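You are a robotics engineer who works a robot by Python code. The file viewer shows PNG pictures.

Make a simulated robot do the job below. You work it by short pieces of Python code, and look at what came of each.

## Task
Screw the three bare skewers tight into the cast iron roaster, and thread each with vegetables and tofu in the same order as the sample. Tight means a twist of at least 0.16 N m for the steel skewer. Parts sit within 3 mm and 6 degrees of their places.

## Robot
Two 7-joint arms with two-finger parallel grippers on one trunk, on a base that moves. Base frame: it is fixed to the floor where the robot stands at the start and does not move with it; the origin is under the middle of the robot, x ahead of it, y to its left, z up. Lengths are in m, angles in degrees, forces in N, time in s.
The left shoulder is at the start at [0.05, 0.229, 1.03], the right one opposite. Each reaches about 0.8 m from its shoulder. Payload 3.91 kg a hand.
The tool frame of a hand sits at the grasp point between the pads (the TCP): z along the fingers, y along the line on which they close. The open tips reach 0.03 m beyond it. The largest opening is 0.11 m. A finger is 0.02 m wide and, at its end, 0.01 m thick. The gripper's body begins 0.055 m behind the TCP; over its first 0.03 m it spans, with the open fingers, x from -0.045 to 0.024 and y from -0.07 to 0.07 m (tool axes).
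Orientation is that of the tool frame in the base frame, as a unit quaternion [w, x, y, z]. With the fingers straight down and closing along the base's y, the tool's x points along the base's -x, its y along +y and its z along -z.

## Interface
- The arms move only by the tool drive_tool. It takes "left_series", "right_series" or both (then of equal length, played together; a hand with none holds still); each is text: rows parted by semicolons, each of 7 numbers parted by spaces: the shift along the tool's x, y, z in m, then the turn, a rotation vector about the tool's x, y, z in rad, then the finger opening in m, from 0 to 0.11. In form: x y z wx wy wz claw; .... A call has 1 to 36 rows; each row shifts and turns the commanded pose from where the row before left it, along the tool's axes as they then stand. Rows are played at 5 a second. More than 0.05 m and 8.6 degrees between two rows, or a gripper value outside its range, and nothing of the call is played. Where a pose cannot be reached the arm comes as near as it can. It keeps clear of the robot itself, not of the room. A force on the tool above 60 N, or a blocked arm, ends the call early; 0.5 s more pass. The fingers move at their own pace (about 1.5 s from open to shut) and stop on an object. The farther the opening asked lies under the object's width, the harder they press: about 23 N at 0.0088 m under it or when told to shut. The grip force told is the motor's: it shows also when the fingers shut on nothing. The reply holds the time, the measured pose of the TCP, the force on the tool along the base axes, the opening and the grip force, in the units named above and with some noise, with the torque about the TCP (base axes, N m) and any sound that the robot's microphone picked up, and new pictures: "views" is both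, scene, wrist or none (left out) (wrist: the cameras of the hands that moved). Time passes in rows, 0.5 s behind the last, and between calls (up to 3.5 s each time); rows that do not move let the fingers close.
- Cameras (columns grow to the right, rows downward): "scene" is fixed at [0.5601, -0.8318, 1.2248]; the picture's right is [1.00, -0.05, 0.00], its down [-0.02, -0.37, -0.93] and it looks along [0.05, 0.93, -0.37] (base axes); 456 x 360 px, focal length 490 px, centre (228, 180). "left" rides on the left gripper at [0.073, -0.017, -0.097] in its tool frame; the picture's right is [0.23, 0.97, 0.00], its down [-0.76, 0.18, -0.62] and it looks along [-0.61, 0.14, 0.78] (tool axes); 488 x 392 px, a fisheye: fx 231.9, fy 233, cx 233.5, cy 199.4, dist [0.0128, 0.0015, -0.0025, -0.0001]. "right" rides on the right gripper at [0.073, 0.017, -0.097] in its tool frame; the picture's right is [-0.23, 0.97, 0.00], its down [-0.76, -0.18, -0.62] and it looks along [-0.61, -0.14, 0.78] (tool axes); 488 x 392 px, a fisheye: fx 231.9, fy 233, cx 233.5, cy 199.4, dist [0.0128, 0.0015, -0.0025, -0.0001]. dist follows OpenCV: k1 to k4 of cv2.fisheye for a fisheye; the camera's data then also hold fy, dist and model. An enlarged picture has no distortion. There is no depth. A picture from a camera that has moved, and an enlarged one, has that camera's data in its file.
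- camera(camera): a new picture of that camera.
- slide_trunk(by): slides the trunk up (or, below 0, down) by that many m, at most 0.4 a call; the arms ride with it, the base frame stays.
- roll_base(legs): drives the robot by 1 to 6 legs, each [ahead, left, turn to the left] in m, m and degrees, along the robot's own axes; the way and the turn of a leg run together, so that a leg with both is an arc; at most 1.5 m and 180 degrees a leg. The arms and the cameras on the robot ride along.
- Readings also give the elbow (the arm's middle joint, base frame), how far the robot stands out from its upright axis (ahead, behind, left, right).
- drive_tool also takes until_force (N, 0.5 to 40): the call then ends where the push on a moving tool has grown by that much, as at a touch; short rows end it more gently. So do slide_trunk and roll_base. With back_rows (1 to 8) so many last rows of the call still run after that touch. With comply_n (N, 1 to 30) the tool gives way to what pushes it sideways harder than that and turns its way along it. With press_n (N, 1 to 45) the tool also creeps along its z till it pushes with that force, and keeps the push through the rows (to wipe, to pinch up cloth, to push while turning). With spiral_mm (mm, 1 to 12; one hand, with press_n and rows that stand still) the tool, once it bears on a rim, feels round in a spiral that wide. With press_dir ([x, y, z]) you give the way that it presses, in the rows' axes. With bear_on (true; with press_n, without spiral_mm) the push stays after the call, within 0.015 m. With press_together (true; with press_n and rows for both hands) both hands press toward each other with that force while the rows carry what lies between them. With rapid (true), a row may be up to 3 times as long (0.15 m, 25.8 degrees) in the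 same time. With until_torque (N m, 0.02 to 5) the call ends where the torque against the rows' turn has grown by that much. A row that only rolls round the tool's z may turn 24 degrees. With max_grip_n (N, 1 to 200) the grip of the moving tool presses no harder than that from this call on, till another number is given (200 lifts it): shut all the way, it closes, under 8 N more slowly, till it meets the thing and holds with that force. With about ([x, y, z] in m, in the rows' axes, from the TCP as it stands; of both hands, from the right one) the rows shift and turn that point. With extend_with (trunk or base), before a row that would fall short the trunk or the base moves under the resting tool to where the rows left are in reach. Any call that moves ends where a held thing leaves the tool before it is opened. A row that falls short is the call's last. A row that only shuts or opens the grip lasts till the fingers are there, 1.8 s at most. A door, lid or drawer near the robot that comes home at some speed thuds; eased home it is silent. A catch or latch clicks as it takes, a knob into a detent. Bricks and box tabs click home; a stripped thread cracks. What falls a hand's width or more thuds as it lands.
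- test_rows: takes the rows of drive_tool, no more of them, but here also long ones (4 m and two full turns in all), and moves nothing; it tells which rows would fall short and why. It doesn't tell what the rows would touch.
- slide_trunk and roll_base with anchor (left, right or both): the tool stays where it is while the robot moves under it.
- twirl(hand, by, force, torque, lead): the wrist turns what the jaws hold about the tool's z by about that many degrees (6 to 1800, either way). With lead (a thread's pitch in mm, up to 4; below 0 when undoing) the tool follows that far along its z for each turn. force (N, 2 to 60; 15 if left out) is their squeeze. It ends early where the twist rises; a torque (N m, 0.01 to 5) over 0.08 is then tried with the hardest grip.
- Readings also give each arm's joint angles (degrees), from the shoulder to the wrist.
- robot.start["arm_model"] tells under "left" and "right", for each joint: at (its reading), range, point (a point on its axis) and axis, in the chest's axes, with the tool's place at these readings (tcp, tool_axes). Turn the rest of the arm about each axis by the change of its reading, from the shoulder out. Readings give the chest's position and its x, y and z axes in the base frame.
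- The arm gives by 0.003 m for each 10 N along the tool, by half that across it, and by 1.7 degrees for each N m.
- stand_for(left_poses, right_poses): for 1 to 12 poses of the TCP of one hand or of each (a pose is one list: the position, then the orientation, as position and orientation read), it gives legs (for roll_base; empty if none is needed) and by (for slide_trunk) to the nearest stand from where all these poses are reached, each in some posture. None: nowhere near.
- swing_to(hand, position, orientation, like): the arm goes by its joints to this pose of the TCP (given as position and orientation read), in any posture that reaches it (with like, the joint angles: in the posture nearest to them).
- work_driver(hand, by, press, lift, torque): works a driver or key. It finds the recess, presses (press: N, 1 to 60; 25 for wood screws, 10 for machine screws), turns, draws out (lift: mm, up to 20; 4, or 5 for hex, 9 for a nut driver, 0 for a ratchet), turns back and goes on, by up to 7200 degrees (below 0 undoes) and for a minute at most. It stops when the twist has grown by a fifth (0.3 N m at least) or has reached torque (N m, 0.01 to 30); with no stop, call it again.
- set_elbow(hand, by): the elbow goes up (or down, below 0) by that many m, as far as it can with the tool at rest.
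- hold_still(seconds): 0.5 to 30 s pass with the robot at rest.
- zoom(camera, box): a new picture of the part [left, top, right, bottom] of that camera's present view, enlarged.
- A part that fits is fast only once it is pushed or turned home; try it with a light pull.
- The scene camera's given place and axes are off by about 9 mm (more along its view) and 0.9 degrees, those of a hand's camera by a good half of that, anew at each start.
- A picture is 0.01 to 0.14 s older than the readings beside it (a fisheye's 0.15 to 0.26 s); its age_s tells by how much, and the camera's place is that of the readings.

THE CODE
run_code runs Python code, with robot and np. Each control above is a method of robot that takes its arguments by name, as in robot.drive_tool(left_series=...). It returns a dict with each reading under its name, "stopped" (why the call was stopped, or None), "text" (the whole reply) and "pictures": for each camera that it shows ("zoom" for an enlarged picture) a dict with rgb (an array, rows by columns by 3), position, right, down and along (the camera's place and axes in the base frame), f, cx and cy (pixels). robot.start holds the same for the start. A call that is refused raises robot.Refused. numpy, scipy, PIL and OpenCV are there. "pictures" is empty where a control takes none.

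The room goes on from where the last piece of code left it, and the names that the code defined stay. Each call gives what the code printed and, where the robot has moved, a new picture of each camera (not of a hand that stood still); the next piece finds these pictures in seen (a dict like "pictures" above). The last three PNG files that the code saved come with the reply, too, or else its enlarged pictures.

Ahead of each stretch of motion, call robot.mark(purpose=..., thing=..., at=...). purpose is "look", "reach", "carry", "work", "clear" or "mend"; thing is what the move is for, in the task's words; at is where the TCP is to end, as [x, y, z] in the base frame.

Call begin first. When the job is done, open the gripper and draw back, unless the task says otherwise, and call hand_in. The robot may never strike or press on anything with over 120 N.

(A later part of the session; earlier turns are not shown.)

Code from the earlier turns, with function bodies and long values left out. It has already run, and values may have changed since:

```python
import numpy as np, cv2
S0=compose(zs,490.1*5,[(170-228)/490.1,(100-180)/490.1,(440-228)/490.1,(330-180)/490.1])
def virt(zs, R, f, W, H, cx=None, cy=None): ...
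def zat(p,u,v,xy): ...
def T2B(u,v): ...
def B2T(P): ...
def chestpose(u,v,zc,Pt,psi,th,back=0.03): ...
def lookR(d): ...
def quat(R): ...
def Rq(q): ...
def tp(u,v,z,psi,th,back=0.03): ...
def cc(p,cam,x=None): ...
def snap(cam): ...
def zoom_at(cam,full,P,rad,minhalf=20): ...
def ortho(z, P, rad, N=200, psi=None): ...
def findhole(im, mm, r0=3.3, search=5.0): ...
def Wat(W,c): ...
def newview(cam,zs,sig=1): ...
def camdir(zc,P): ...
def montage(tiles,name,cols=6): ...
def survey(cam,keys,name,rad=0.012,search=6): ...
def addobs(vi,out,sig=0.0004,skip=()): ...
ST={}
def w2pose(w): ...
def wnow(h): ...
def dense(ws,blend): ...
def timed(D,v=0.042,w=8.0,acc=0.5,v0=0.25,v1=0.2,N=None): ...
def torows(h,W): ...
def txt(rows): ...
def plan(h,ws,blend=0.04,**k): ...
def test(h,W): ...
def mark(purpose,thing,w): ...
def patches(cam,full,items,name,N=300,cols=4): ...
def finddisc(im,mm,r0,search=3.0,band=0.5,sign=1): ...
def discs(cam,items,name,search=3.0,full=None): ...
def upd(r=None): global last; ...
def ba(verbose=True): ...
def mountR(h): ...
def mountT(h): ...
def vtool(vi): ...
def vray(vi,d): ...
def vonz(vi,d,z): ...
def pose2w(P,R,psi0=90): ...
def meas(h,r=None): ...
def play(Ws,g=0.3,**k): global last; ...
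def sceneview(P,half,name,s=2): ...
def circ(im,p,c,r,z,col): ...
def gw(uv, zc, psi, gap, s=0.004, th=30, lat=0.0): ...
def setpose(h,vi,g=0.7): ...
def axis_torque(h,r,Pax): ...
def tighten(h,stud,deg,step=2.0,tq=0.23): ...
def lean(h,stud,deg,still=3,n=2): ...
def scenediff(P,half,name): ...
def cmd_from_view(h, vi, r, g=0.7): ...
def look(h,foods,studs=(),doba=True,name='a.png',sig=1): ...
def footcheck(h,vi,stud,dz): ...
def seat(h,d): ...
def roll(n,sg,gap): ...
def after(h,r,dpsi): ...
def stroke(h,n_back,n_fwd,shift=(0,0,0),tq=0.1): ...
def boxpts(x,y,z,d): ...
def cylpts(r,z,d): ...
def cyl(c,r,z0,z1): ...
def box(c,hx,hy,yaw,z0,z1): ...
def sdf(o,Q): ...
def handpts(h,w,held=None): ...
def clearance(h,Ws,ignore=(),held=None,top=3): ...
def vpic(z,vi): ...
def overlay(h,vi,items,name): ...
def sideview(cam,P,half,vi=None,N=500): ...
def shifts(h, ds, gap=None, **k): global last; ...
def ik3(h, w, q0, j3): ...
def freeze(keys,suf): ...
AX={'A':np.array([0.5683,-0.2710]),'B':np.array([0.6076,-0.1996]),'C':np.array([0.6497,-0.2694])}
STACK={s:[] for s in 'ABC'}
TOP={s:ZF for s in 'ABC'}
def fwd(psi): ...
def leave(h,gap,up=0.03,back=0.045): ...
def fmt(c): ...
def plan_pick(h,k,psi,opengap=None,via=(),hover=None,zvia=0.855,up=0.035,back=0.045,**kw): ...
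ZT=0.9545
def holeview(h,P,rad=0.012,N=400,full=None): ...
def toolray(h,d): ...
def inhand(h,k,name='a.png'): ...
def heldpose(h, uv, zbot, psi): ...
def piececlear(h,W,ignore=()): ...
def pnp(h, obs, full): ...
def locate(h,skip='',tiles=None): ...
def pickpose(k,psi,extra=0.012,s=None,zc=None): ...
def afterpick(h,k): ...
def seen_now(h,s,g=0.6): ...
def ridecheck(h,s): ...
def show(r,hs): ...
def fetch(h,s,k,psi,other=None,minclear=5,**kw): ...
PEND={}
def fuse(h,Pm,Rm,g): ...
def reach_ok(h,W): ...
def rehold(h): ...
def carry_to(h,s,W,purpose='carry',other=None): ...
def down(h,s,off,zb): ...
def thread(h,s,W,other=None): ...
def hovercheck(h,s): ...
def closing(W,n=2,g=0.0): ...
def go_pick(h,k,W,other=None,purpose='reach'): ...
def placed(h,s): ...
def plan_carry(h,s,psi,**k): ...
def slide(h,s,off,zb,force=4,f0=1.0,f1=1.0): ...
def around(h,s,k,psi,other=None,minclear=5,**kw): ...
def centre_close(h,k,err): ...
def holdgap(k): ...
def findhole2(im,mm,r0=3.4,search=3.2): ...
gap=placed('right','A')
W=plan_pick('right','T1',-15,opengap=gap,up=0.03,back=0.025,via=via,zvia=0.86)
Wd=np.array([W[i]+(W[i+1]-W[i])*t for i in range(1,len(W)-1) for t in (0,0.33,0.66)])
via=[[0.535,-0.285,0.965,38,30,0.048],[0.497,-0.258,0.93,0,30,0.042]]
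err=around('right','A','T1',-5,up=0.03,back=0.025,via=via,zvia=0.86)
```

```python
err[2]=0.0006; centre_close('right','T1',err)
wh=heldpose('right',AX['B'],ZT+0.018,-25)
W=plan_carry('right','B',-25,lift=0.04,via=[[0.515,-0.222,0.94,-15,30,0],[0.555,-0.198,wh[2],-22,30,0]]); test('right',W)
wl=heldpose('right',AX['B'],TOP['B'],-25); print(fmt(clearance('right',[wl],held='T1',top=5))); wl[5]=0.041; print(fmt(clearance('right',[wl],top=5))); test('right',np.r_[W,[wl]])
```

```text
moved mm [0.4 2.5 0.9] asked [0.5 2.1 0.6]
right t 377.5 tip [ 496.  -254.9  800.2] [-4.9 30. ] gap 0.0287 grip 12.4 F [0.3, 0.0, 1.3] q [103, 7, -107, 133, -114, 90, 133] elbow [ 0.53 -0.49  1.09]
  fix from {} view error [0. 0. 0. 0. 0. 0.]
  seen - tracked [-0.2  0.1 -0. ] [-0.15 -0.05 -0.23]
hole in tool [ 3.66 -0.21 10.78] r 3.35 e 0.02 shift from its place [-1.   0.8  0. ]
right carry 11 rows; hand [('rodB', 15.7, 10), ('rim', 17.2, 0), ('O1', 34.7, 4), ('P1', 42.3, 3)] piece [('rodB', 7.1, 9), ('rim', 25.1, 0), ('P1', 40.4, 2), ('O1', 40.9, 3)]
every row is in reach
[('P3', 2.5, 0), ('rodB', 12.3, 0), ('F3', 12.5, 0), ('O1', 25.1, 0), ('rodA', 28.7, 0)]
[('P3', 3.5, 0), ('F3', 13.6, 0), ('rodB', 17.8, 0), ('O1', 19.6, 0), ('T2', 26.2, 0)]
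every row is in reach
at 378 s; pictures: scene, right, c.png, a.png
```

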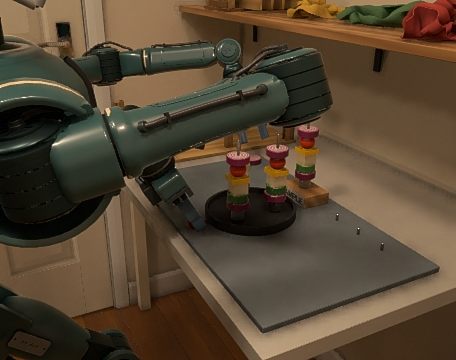

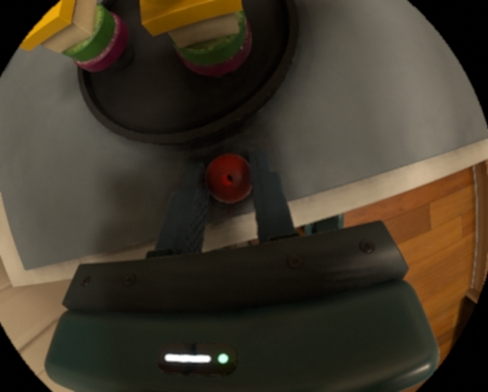

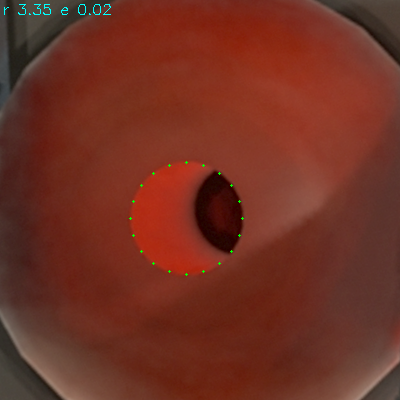

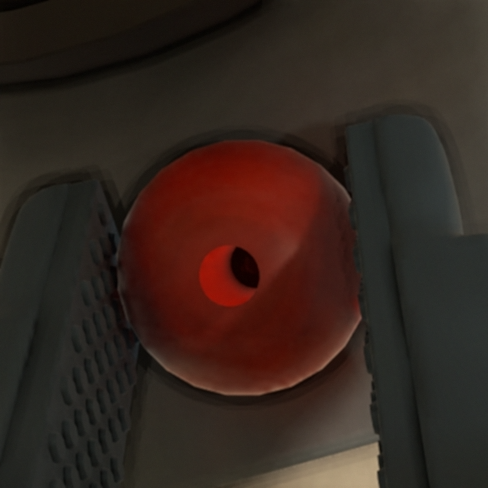

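```python
res=thread('right','B',W)
```

```text
err mm [ 0.9 -0.6  0.9] deg [0.33 0.28 0.05]
right t 380.2 tip [ 613.4 -202.5  969. ] [-25.  30.] gap 0.0287 grip 12.2 F [0.4, 0.3, -0.1] q [119, 1, -94, 94, -88, 98, 115] elbow [ 0.5  -0.46  1.18]
  fix from {'O6': 0.2, 'At': 0.3, 'Ct': 0.3} view error [ 0.2 -0.8 -1.3  0.5  0.3 -0.8]
  hole r 3.35 e 0.00; moved in hand [ 0.03 -0.08  0.  ] ; tip - hole mm [-1.26  0.84] ; underside over tip 8.6 ; pose [ 614.56 -203.13  970.57  -24.9    29.74   -0.31]
  moved mm [ -0.4   0.2 -73.7] asked [ -0.5   0.4 -79.1]
right t 384.4 tip [ 613.4 -202.5  896.1] [-25.   29.9] gap 0.0284 grip 11.4 F [-1.2, 1.3, 1.1] q [112, 0, -100, 98, -95, 92, 121] elbow [ 0.51 -0.45  1.14]
  >> stopped in row 10 (right hand): the force on the tool changed by as much as was asked; the comm []
  went 73.7 of 75.1 mm
  fix from {'O6': 0.2, 'At': 0.1, 'Ct': 0.2} view error [ 0.1 -0.8 -0.9  0.2  0.1 -0.8]
  rod - hole [-1.08  0.41] underside over seat 0.8 [ 614.37 -202.78  896.28  -24.92   29.63   -0.3 ]
at 384 s; pictures: scene, right, a.png, b.png
```

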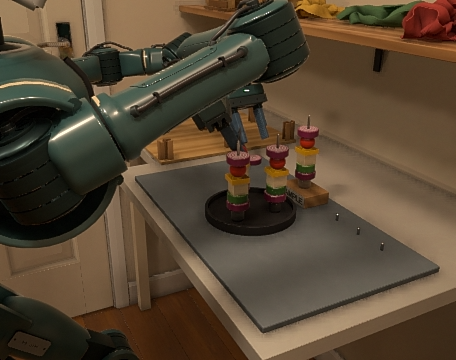

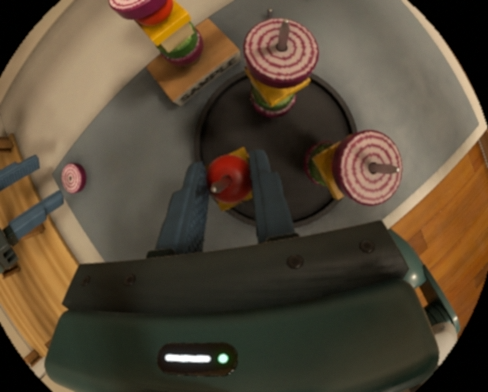

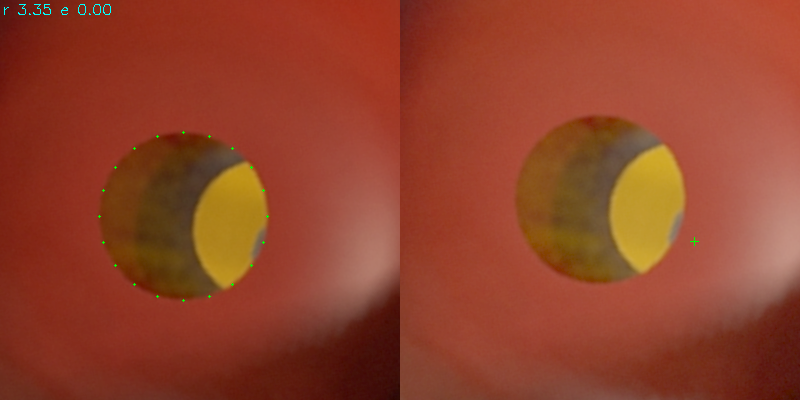

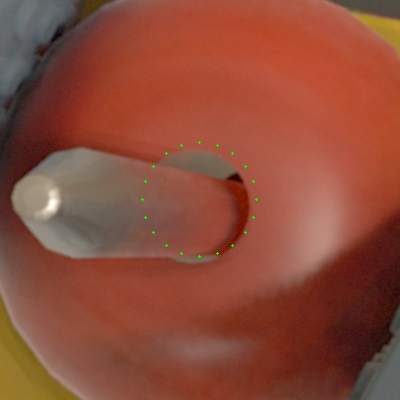

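```python
vi,_=locate('left'); print((B2T(vtool(vi)[0]-ST['left']['P'])*1000).round(1)); fuse('left',*vtool(vi),0.7)
gap=placed('right','B'); wa,ws=leave('right',gap,0.06,0.03)
WR=np.r_[[wa],timed(dense([wa]+ws+[[0.575,-0.215,1.0,-15,30,0.05],[0.56,-0.45,1.01,25,30,0.08]],[0.008,0.02,0.03]))]
print(len(WR),fmt(clearance('right',WR[1:],top=4))); reach_ok('right',WR); assert clearance('right',WR[1:],ignore=('T1',),top=1)[0][1]>10
w0=wnow('left'); wp=pickpose('O6',-80); wp[5]=w0[5]; WL=timed(dense([w0,wp+[0,0,0.025,0,0,0],wp],0.01),v=0.012,v1=0.3); print(len(WL),fmt(clearance('left',WL))); reach_ok('left',WL)
r=go_pick('left','O6',WL,other=WR); afterpick('left','O6')
W=plan_carry('left','B',-100); reach_ok('left',W)
```

```text
fix from {} view error [0. 0. 0. 0. 0. 0.]
[-0.4 -2.   0.1]
12 [('T1', 5.4, 0), ('rodB', 17.9, 0), ('P3', 19.7, 0), ('O1', 22.9, 0)]
6 [('O6', 4.9, 4), ('shelf', 45.8, 0), ('block', 159.2, 3)]
  err mm [-0.3 -2.8 -0.4] deg [-0.06  0.08  0.06]
  err mm [-1.9  1.   2.1] deg [-0.45 -0.21 -0.03]
left t 388.3 tip [747.  -12.5 800.6] [-80.  30.] gap 0.0409 grip 23.2 F [0.2, -0.2, 0.6] q [79, 48, -80, 74, 108, -73, 122] elbow [0.45 0.2  0.99]
right t 388.3 tip [ 559.4 -449.7 1010.6] [25. 30.] gap 0.0798 grip 0.1 F [0.5, 0.5, -1.4] q [114, 68, -76, 131, -79, 88, 41] elbow [ 0.35 -0.75  1.09]
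  fix from {} view error [0. 0. 0. 0. 0. 0.]
  seen - tracked [ 0.5 -1.6 -0.4] [-0.05  0.07  0.06]
hole in tool [-2.24  1.23 21.36] r 3.35 e 0.0 shift from its place [-0.2 -0.4  0. ]
left carry 13 rows; hand [('rodB', 19.9, 12), ('shelf', 49.1, 1), ('T1', 50.4, 12), ('rodC', 52.1, 12)] piece [('rodB', 7.5, 11), ('T1', 47.5, 11), ('O3', 51.8, 11), ('O1', 51.8, 11)]
at 388 s; pictures: scene, right, left, c.png
```

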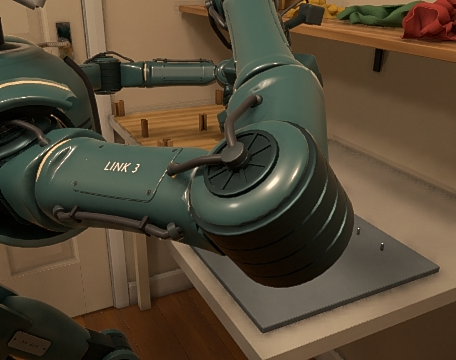

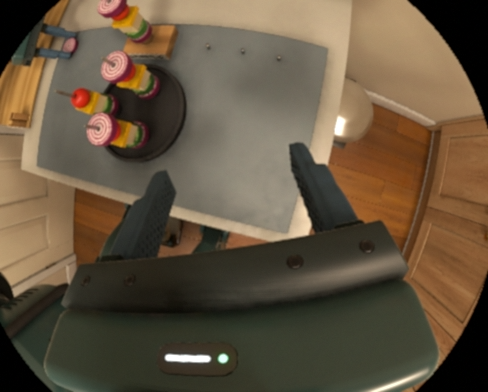

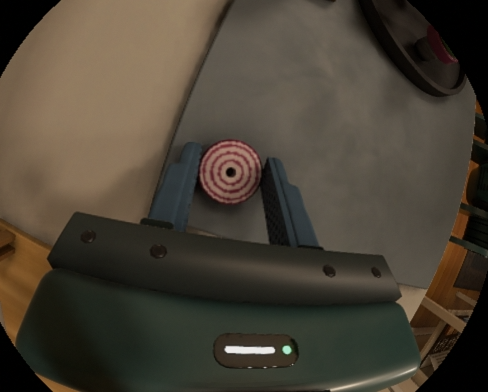

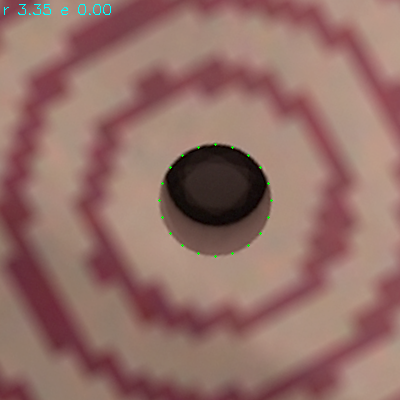

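```python
res=thread('left','B',W)
```

```text
err mm [-0.7  2.2  0.8] deg [0.13 0.12 0.19]
left t 391.4 tip [ 607.7 -206.   969.1] [-100.   30.] gap 0.0409 grip 22.7 F [-0.8, 0.3, -0.2] q [97, 36, -75, 99, 115, -82, 147] elbow [0.49 0.16 1.07]
  fix from {'At': 0.1, 'Ct': 0.3} view error [-0.  -1.5 -0.3  0.9 -0.1  0.1]
  hole r 3.35 e 0.00; moved in hand [-0.01 -0.    0.  ] ; tip - hole mm [ 0.12 -1.13] ; underside over tip 7.9 ; pose [ 607.63 -204.84  970.03  -99.81   29.9     0.07]
  moved mm [ -1.3  -0.2 -46.3] asked [  0.1  -0.6 -52.4]
left t 394.6 tip [ 607.4 -205.9  923.3] [-99.9  30. ] gap 0.0409 grip 23.5 F [-1.0, -0.4, 1.4] q [92, 37, -77, 102, 111, -78, 146] elbow [0.48 0.16 1.04]
  >> stopped in row 8 (left hand): the force on the tool changed by as much as was asked; the comman []
  went 46.3 of 48.4 mm
  fix from {'At': 0.2, 'Ct': 0.1} view error [-0.7 -0.7 -0.3  0.6 -0.4 -0.4]
  rod - hole [0.49 0.42] underside over seat 1.2 [ 607.27 -206.38  922.85  -99.81   29.9    -0.07]
at 395 s; pictures: scene, left, a.png, b.png
```

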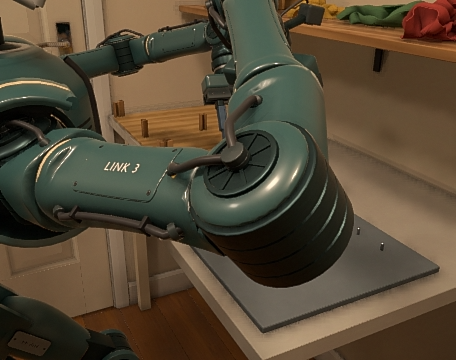

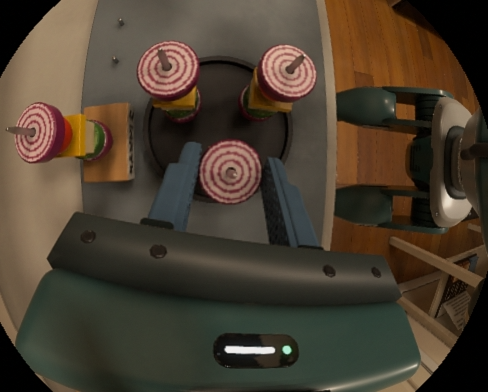

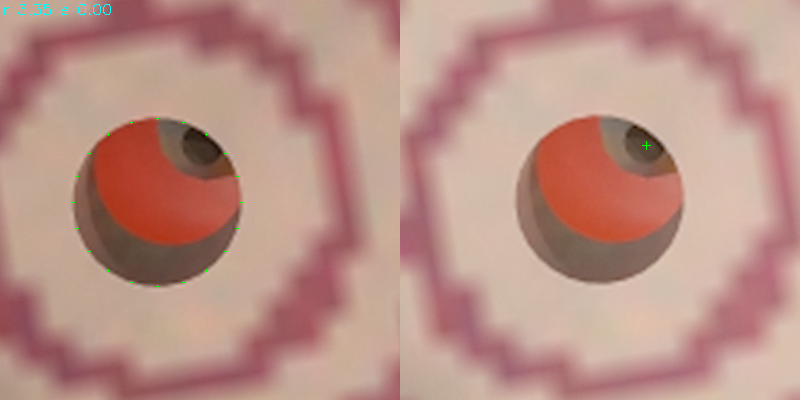

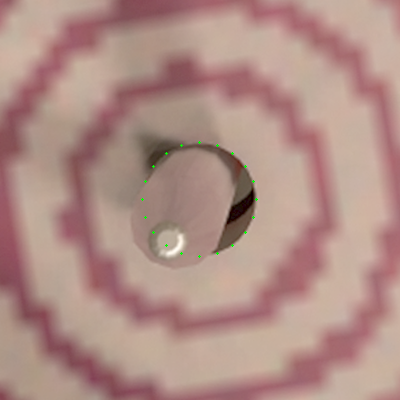

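```python
gap=placed('left','B'); wa,ws=leave('left',gap,0.035,0.05)
WL=np.r_[[wa],timed(dense([wa]+ws+[[0.62,-0.03,1.0,-100,30,0.08]],[0.008,0.03]))]; WL=np.r_[WL,WL[-1:],WL[-1:]]
print(fmt(clearance('left',WL[1:],top=4))); reach_ok('left',WL)
mark('clear','threaded skewers',WL[-1]); r=play({'left':WL}); print(STACK)
def stackview(cam,uv,zmid=0.88,hw=0.04,hh=0.09,sc=4000):
    full=snap(cam); P=np.r_[T2B(*uv),zmid]; fc=cc(full,cam)
    zs=[z for z in (zoom_at(cam,full,P+[0,0,dz],0.035,minhalf=24) for dz in (-0.06,-0.02,0.02,0.06)) if z is not None]
    d=P-fc['position']; v=virt([fc]+[cc(z,cam) for z in zs],lookR(d),sc*np.linalg.norm(d),int(2*hw*sc),int(2*hh*sc))
    return np.clip((v['rgb']/255.)**0.75*255,0,255).astype(np.uint8)
montage([stackview('right',AX[s]) for s in 'ABC']+[stackview('right',(0.7425,-0.231),0.895)],'a.png',4)
montage([stackview('left',AX[s]) for s in 'ABC']+[stackview('left',(0.7425,-0.231),0.895)],'b.png',4)
```

```text
[('O6', 8.7, 0), ('T1', 22.7, 0), ('rodB', 23.2, 0), ('O3', 40.7, 0)]
  err mm [ 0.5  0.5 -0.5] deg [-0.16  0.19  0.04]
left t 396.9 tip [620.1 -29.9 999.8] [-100.   30.] gap 0.0825 grip 0.0 F [0.3, 0.6, 0.7] q [97, 56, -70, 92, 122, -99, 127] elbow [0.42 0.24 1.06]
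{'A': ['O2', 'Z1', 'F1', 'P1', 'T2', 'O1'], 'B': ['O5', 'Z2', 'F3', 'P3', 'T1', 'O6'], 'C': ['O4', 'Z3', 'F2', 'P2', 'T3', 'O3']}
at 397 s; pictures: scene, left, a.png, b.png
```

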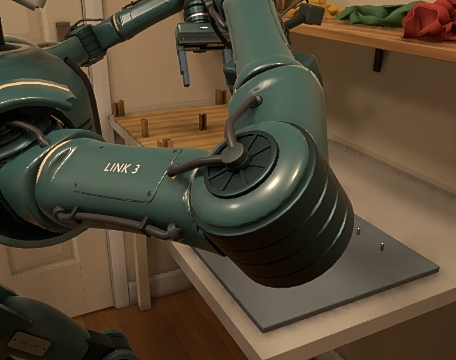

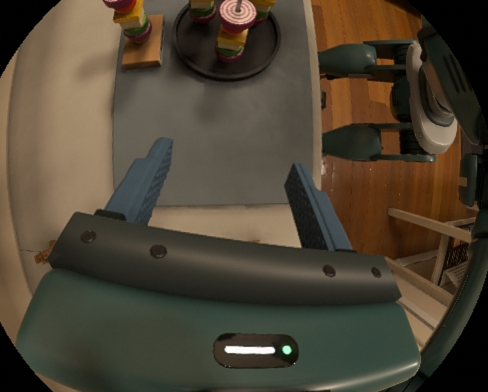

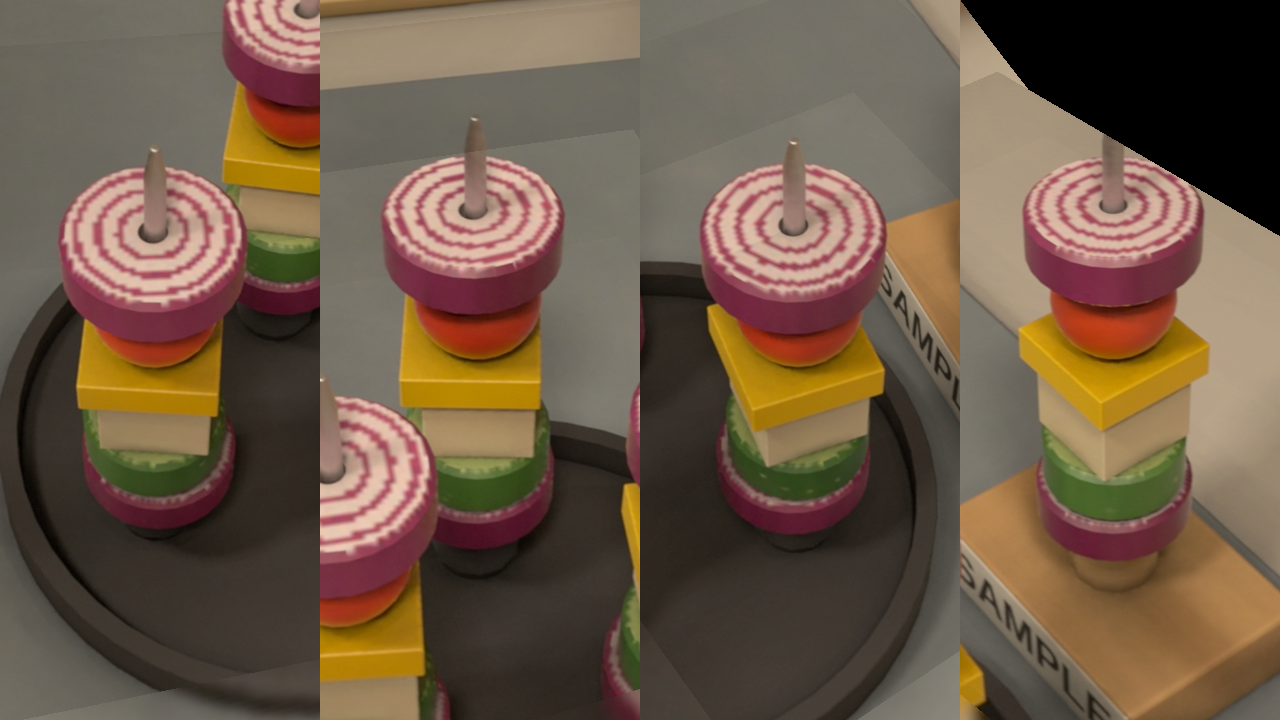

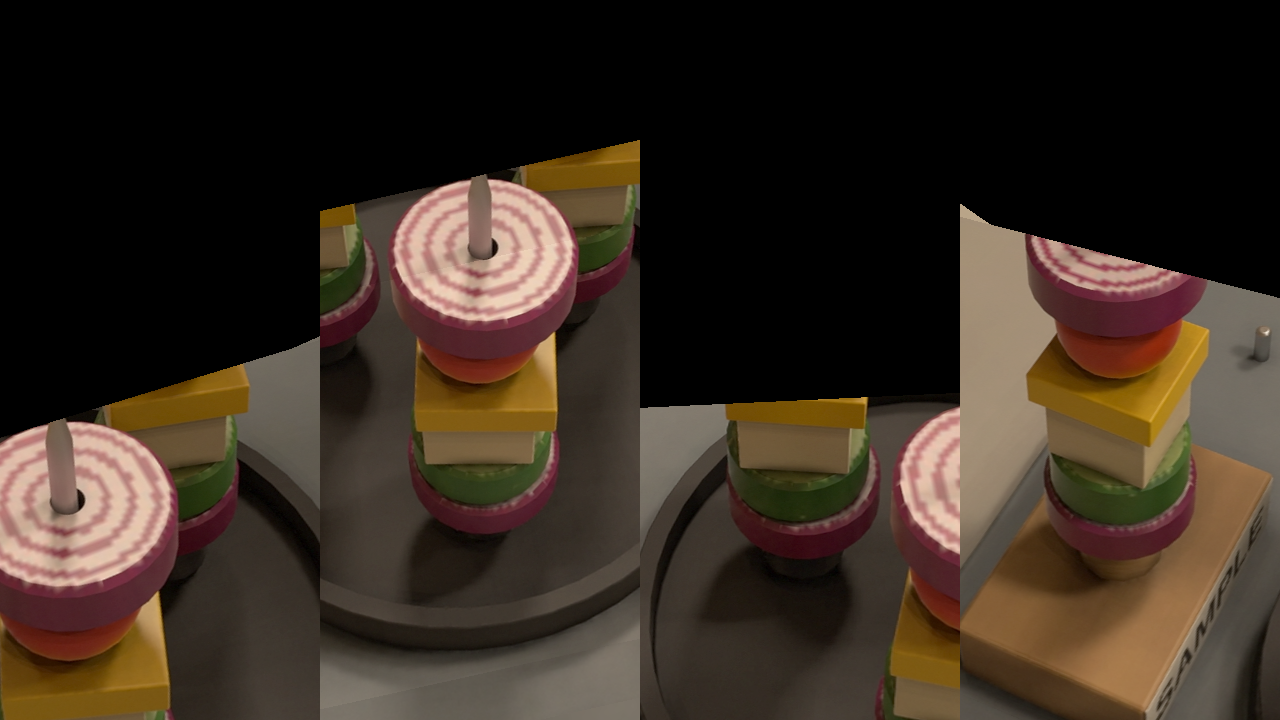

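```python
full=snap('right'); fc=cc(full,'right')
for s,(hu,hv),(tu,tv) in [('A',(153,232),(154,146)),('B',(473-320,210),(474-320,117)),('C',(793-640,226),(795-640,139))]:
    P=np.r_[T2B(*AX[s]),0.88]; d=P-fc['position']; R=lookR(d); v=dict(position=fc['position'],right=R[:,0],down=R[:,1],along=R[:,2],f=4000*np.linalg.norm(d),cx=160,cy=360)
    a=zat(v,hu,hv,P[:2]); b=zat(v,tu,tv,P[:2]); print(s,'onion top z %.1f, tip z %.1f, bare tip %.1f mm'%(a[2]*1000,b[2]*1000,(b[2]-a[2])*1000))
Sc=cc(S0,'scene'); xy=T2B(0.7425,-0.231); print('sample bare tip %.1f mm'%((zat(Sc,696,79,xy)[2]-zat(Sc,692,141,xy)[2])*1000))
```

```text
A onion top z 929.8, tip z 957.0, bare tip 27.3 mm
B onion top z 929.4, tip z 955.8, bare tip 26.3 mm
C onion top z 929.5, tip z 956.1, bare tip 26.6 mm
sample bare tip 25.0 mm
at 397 s; pictures: none, as the robot has not moved
```

Request:
hand_in()

```text
Handed in.
```

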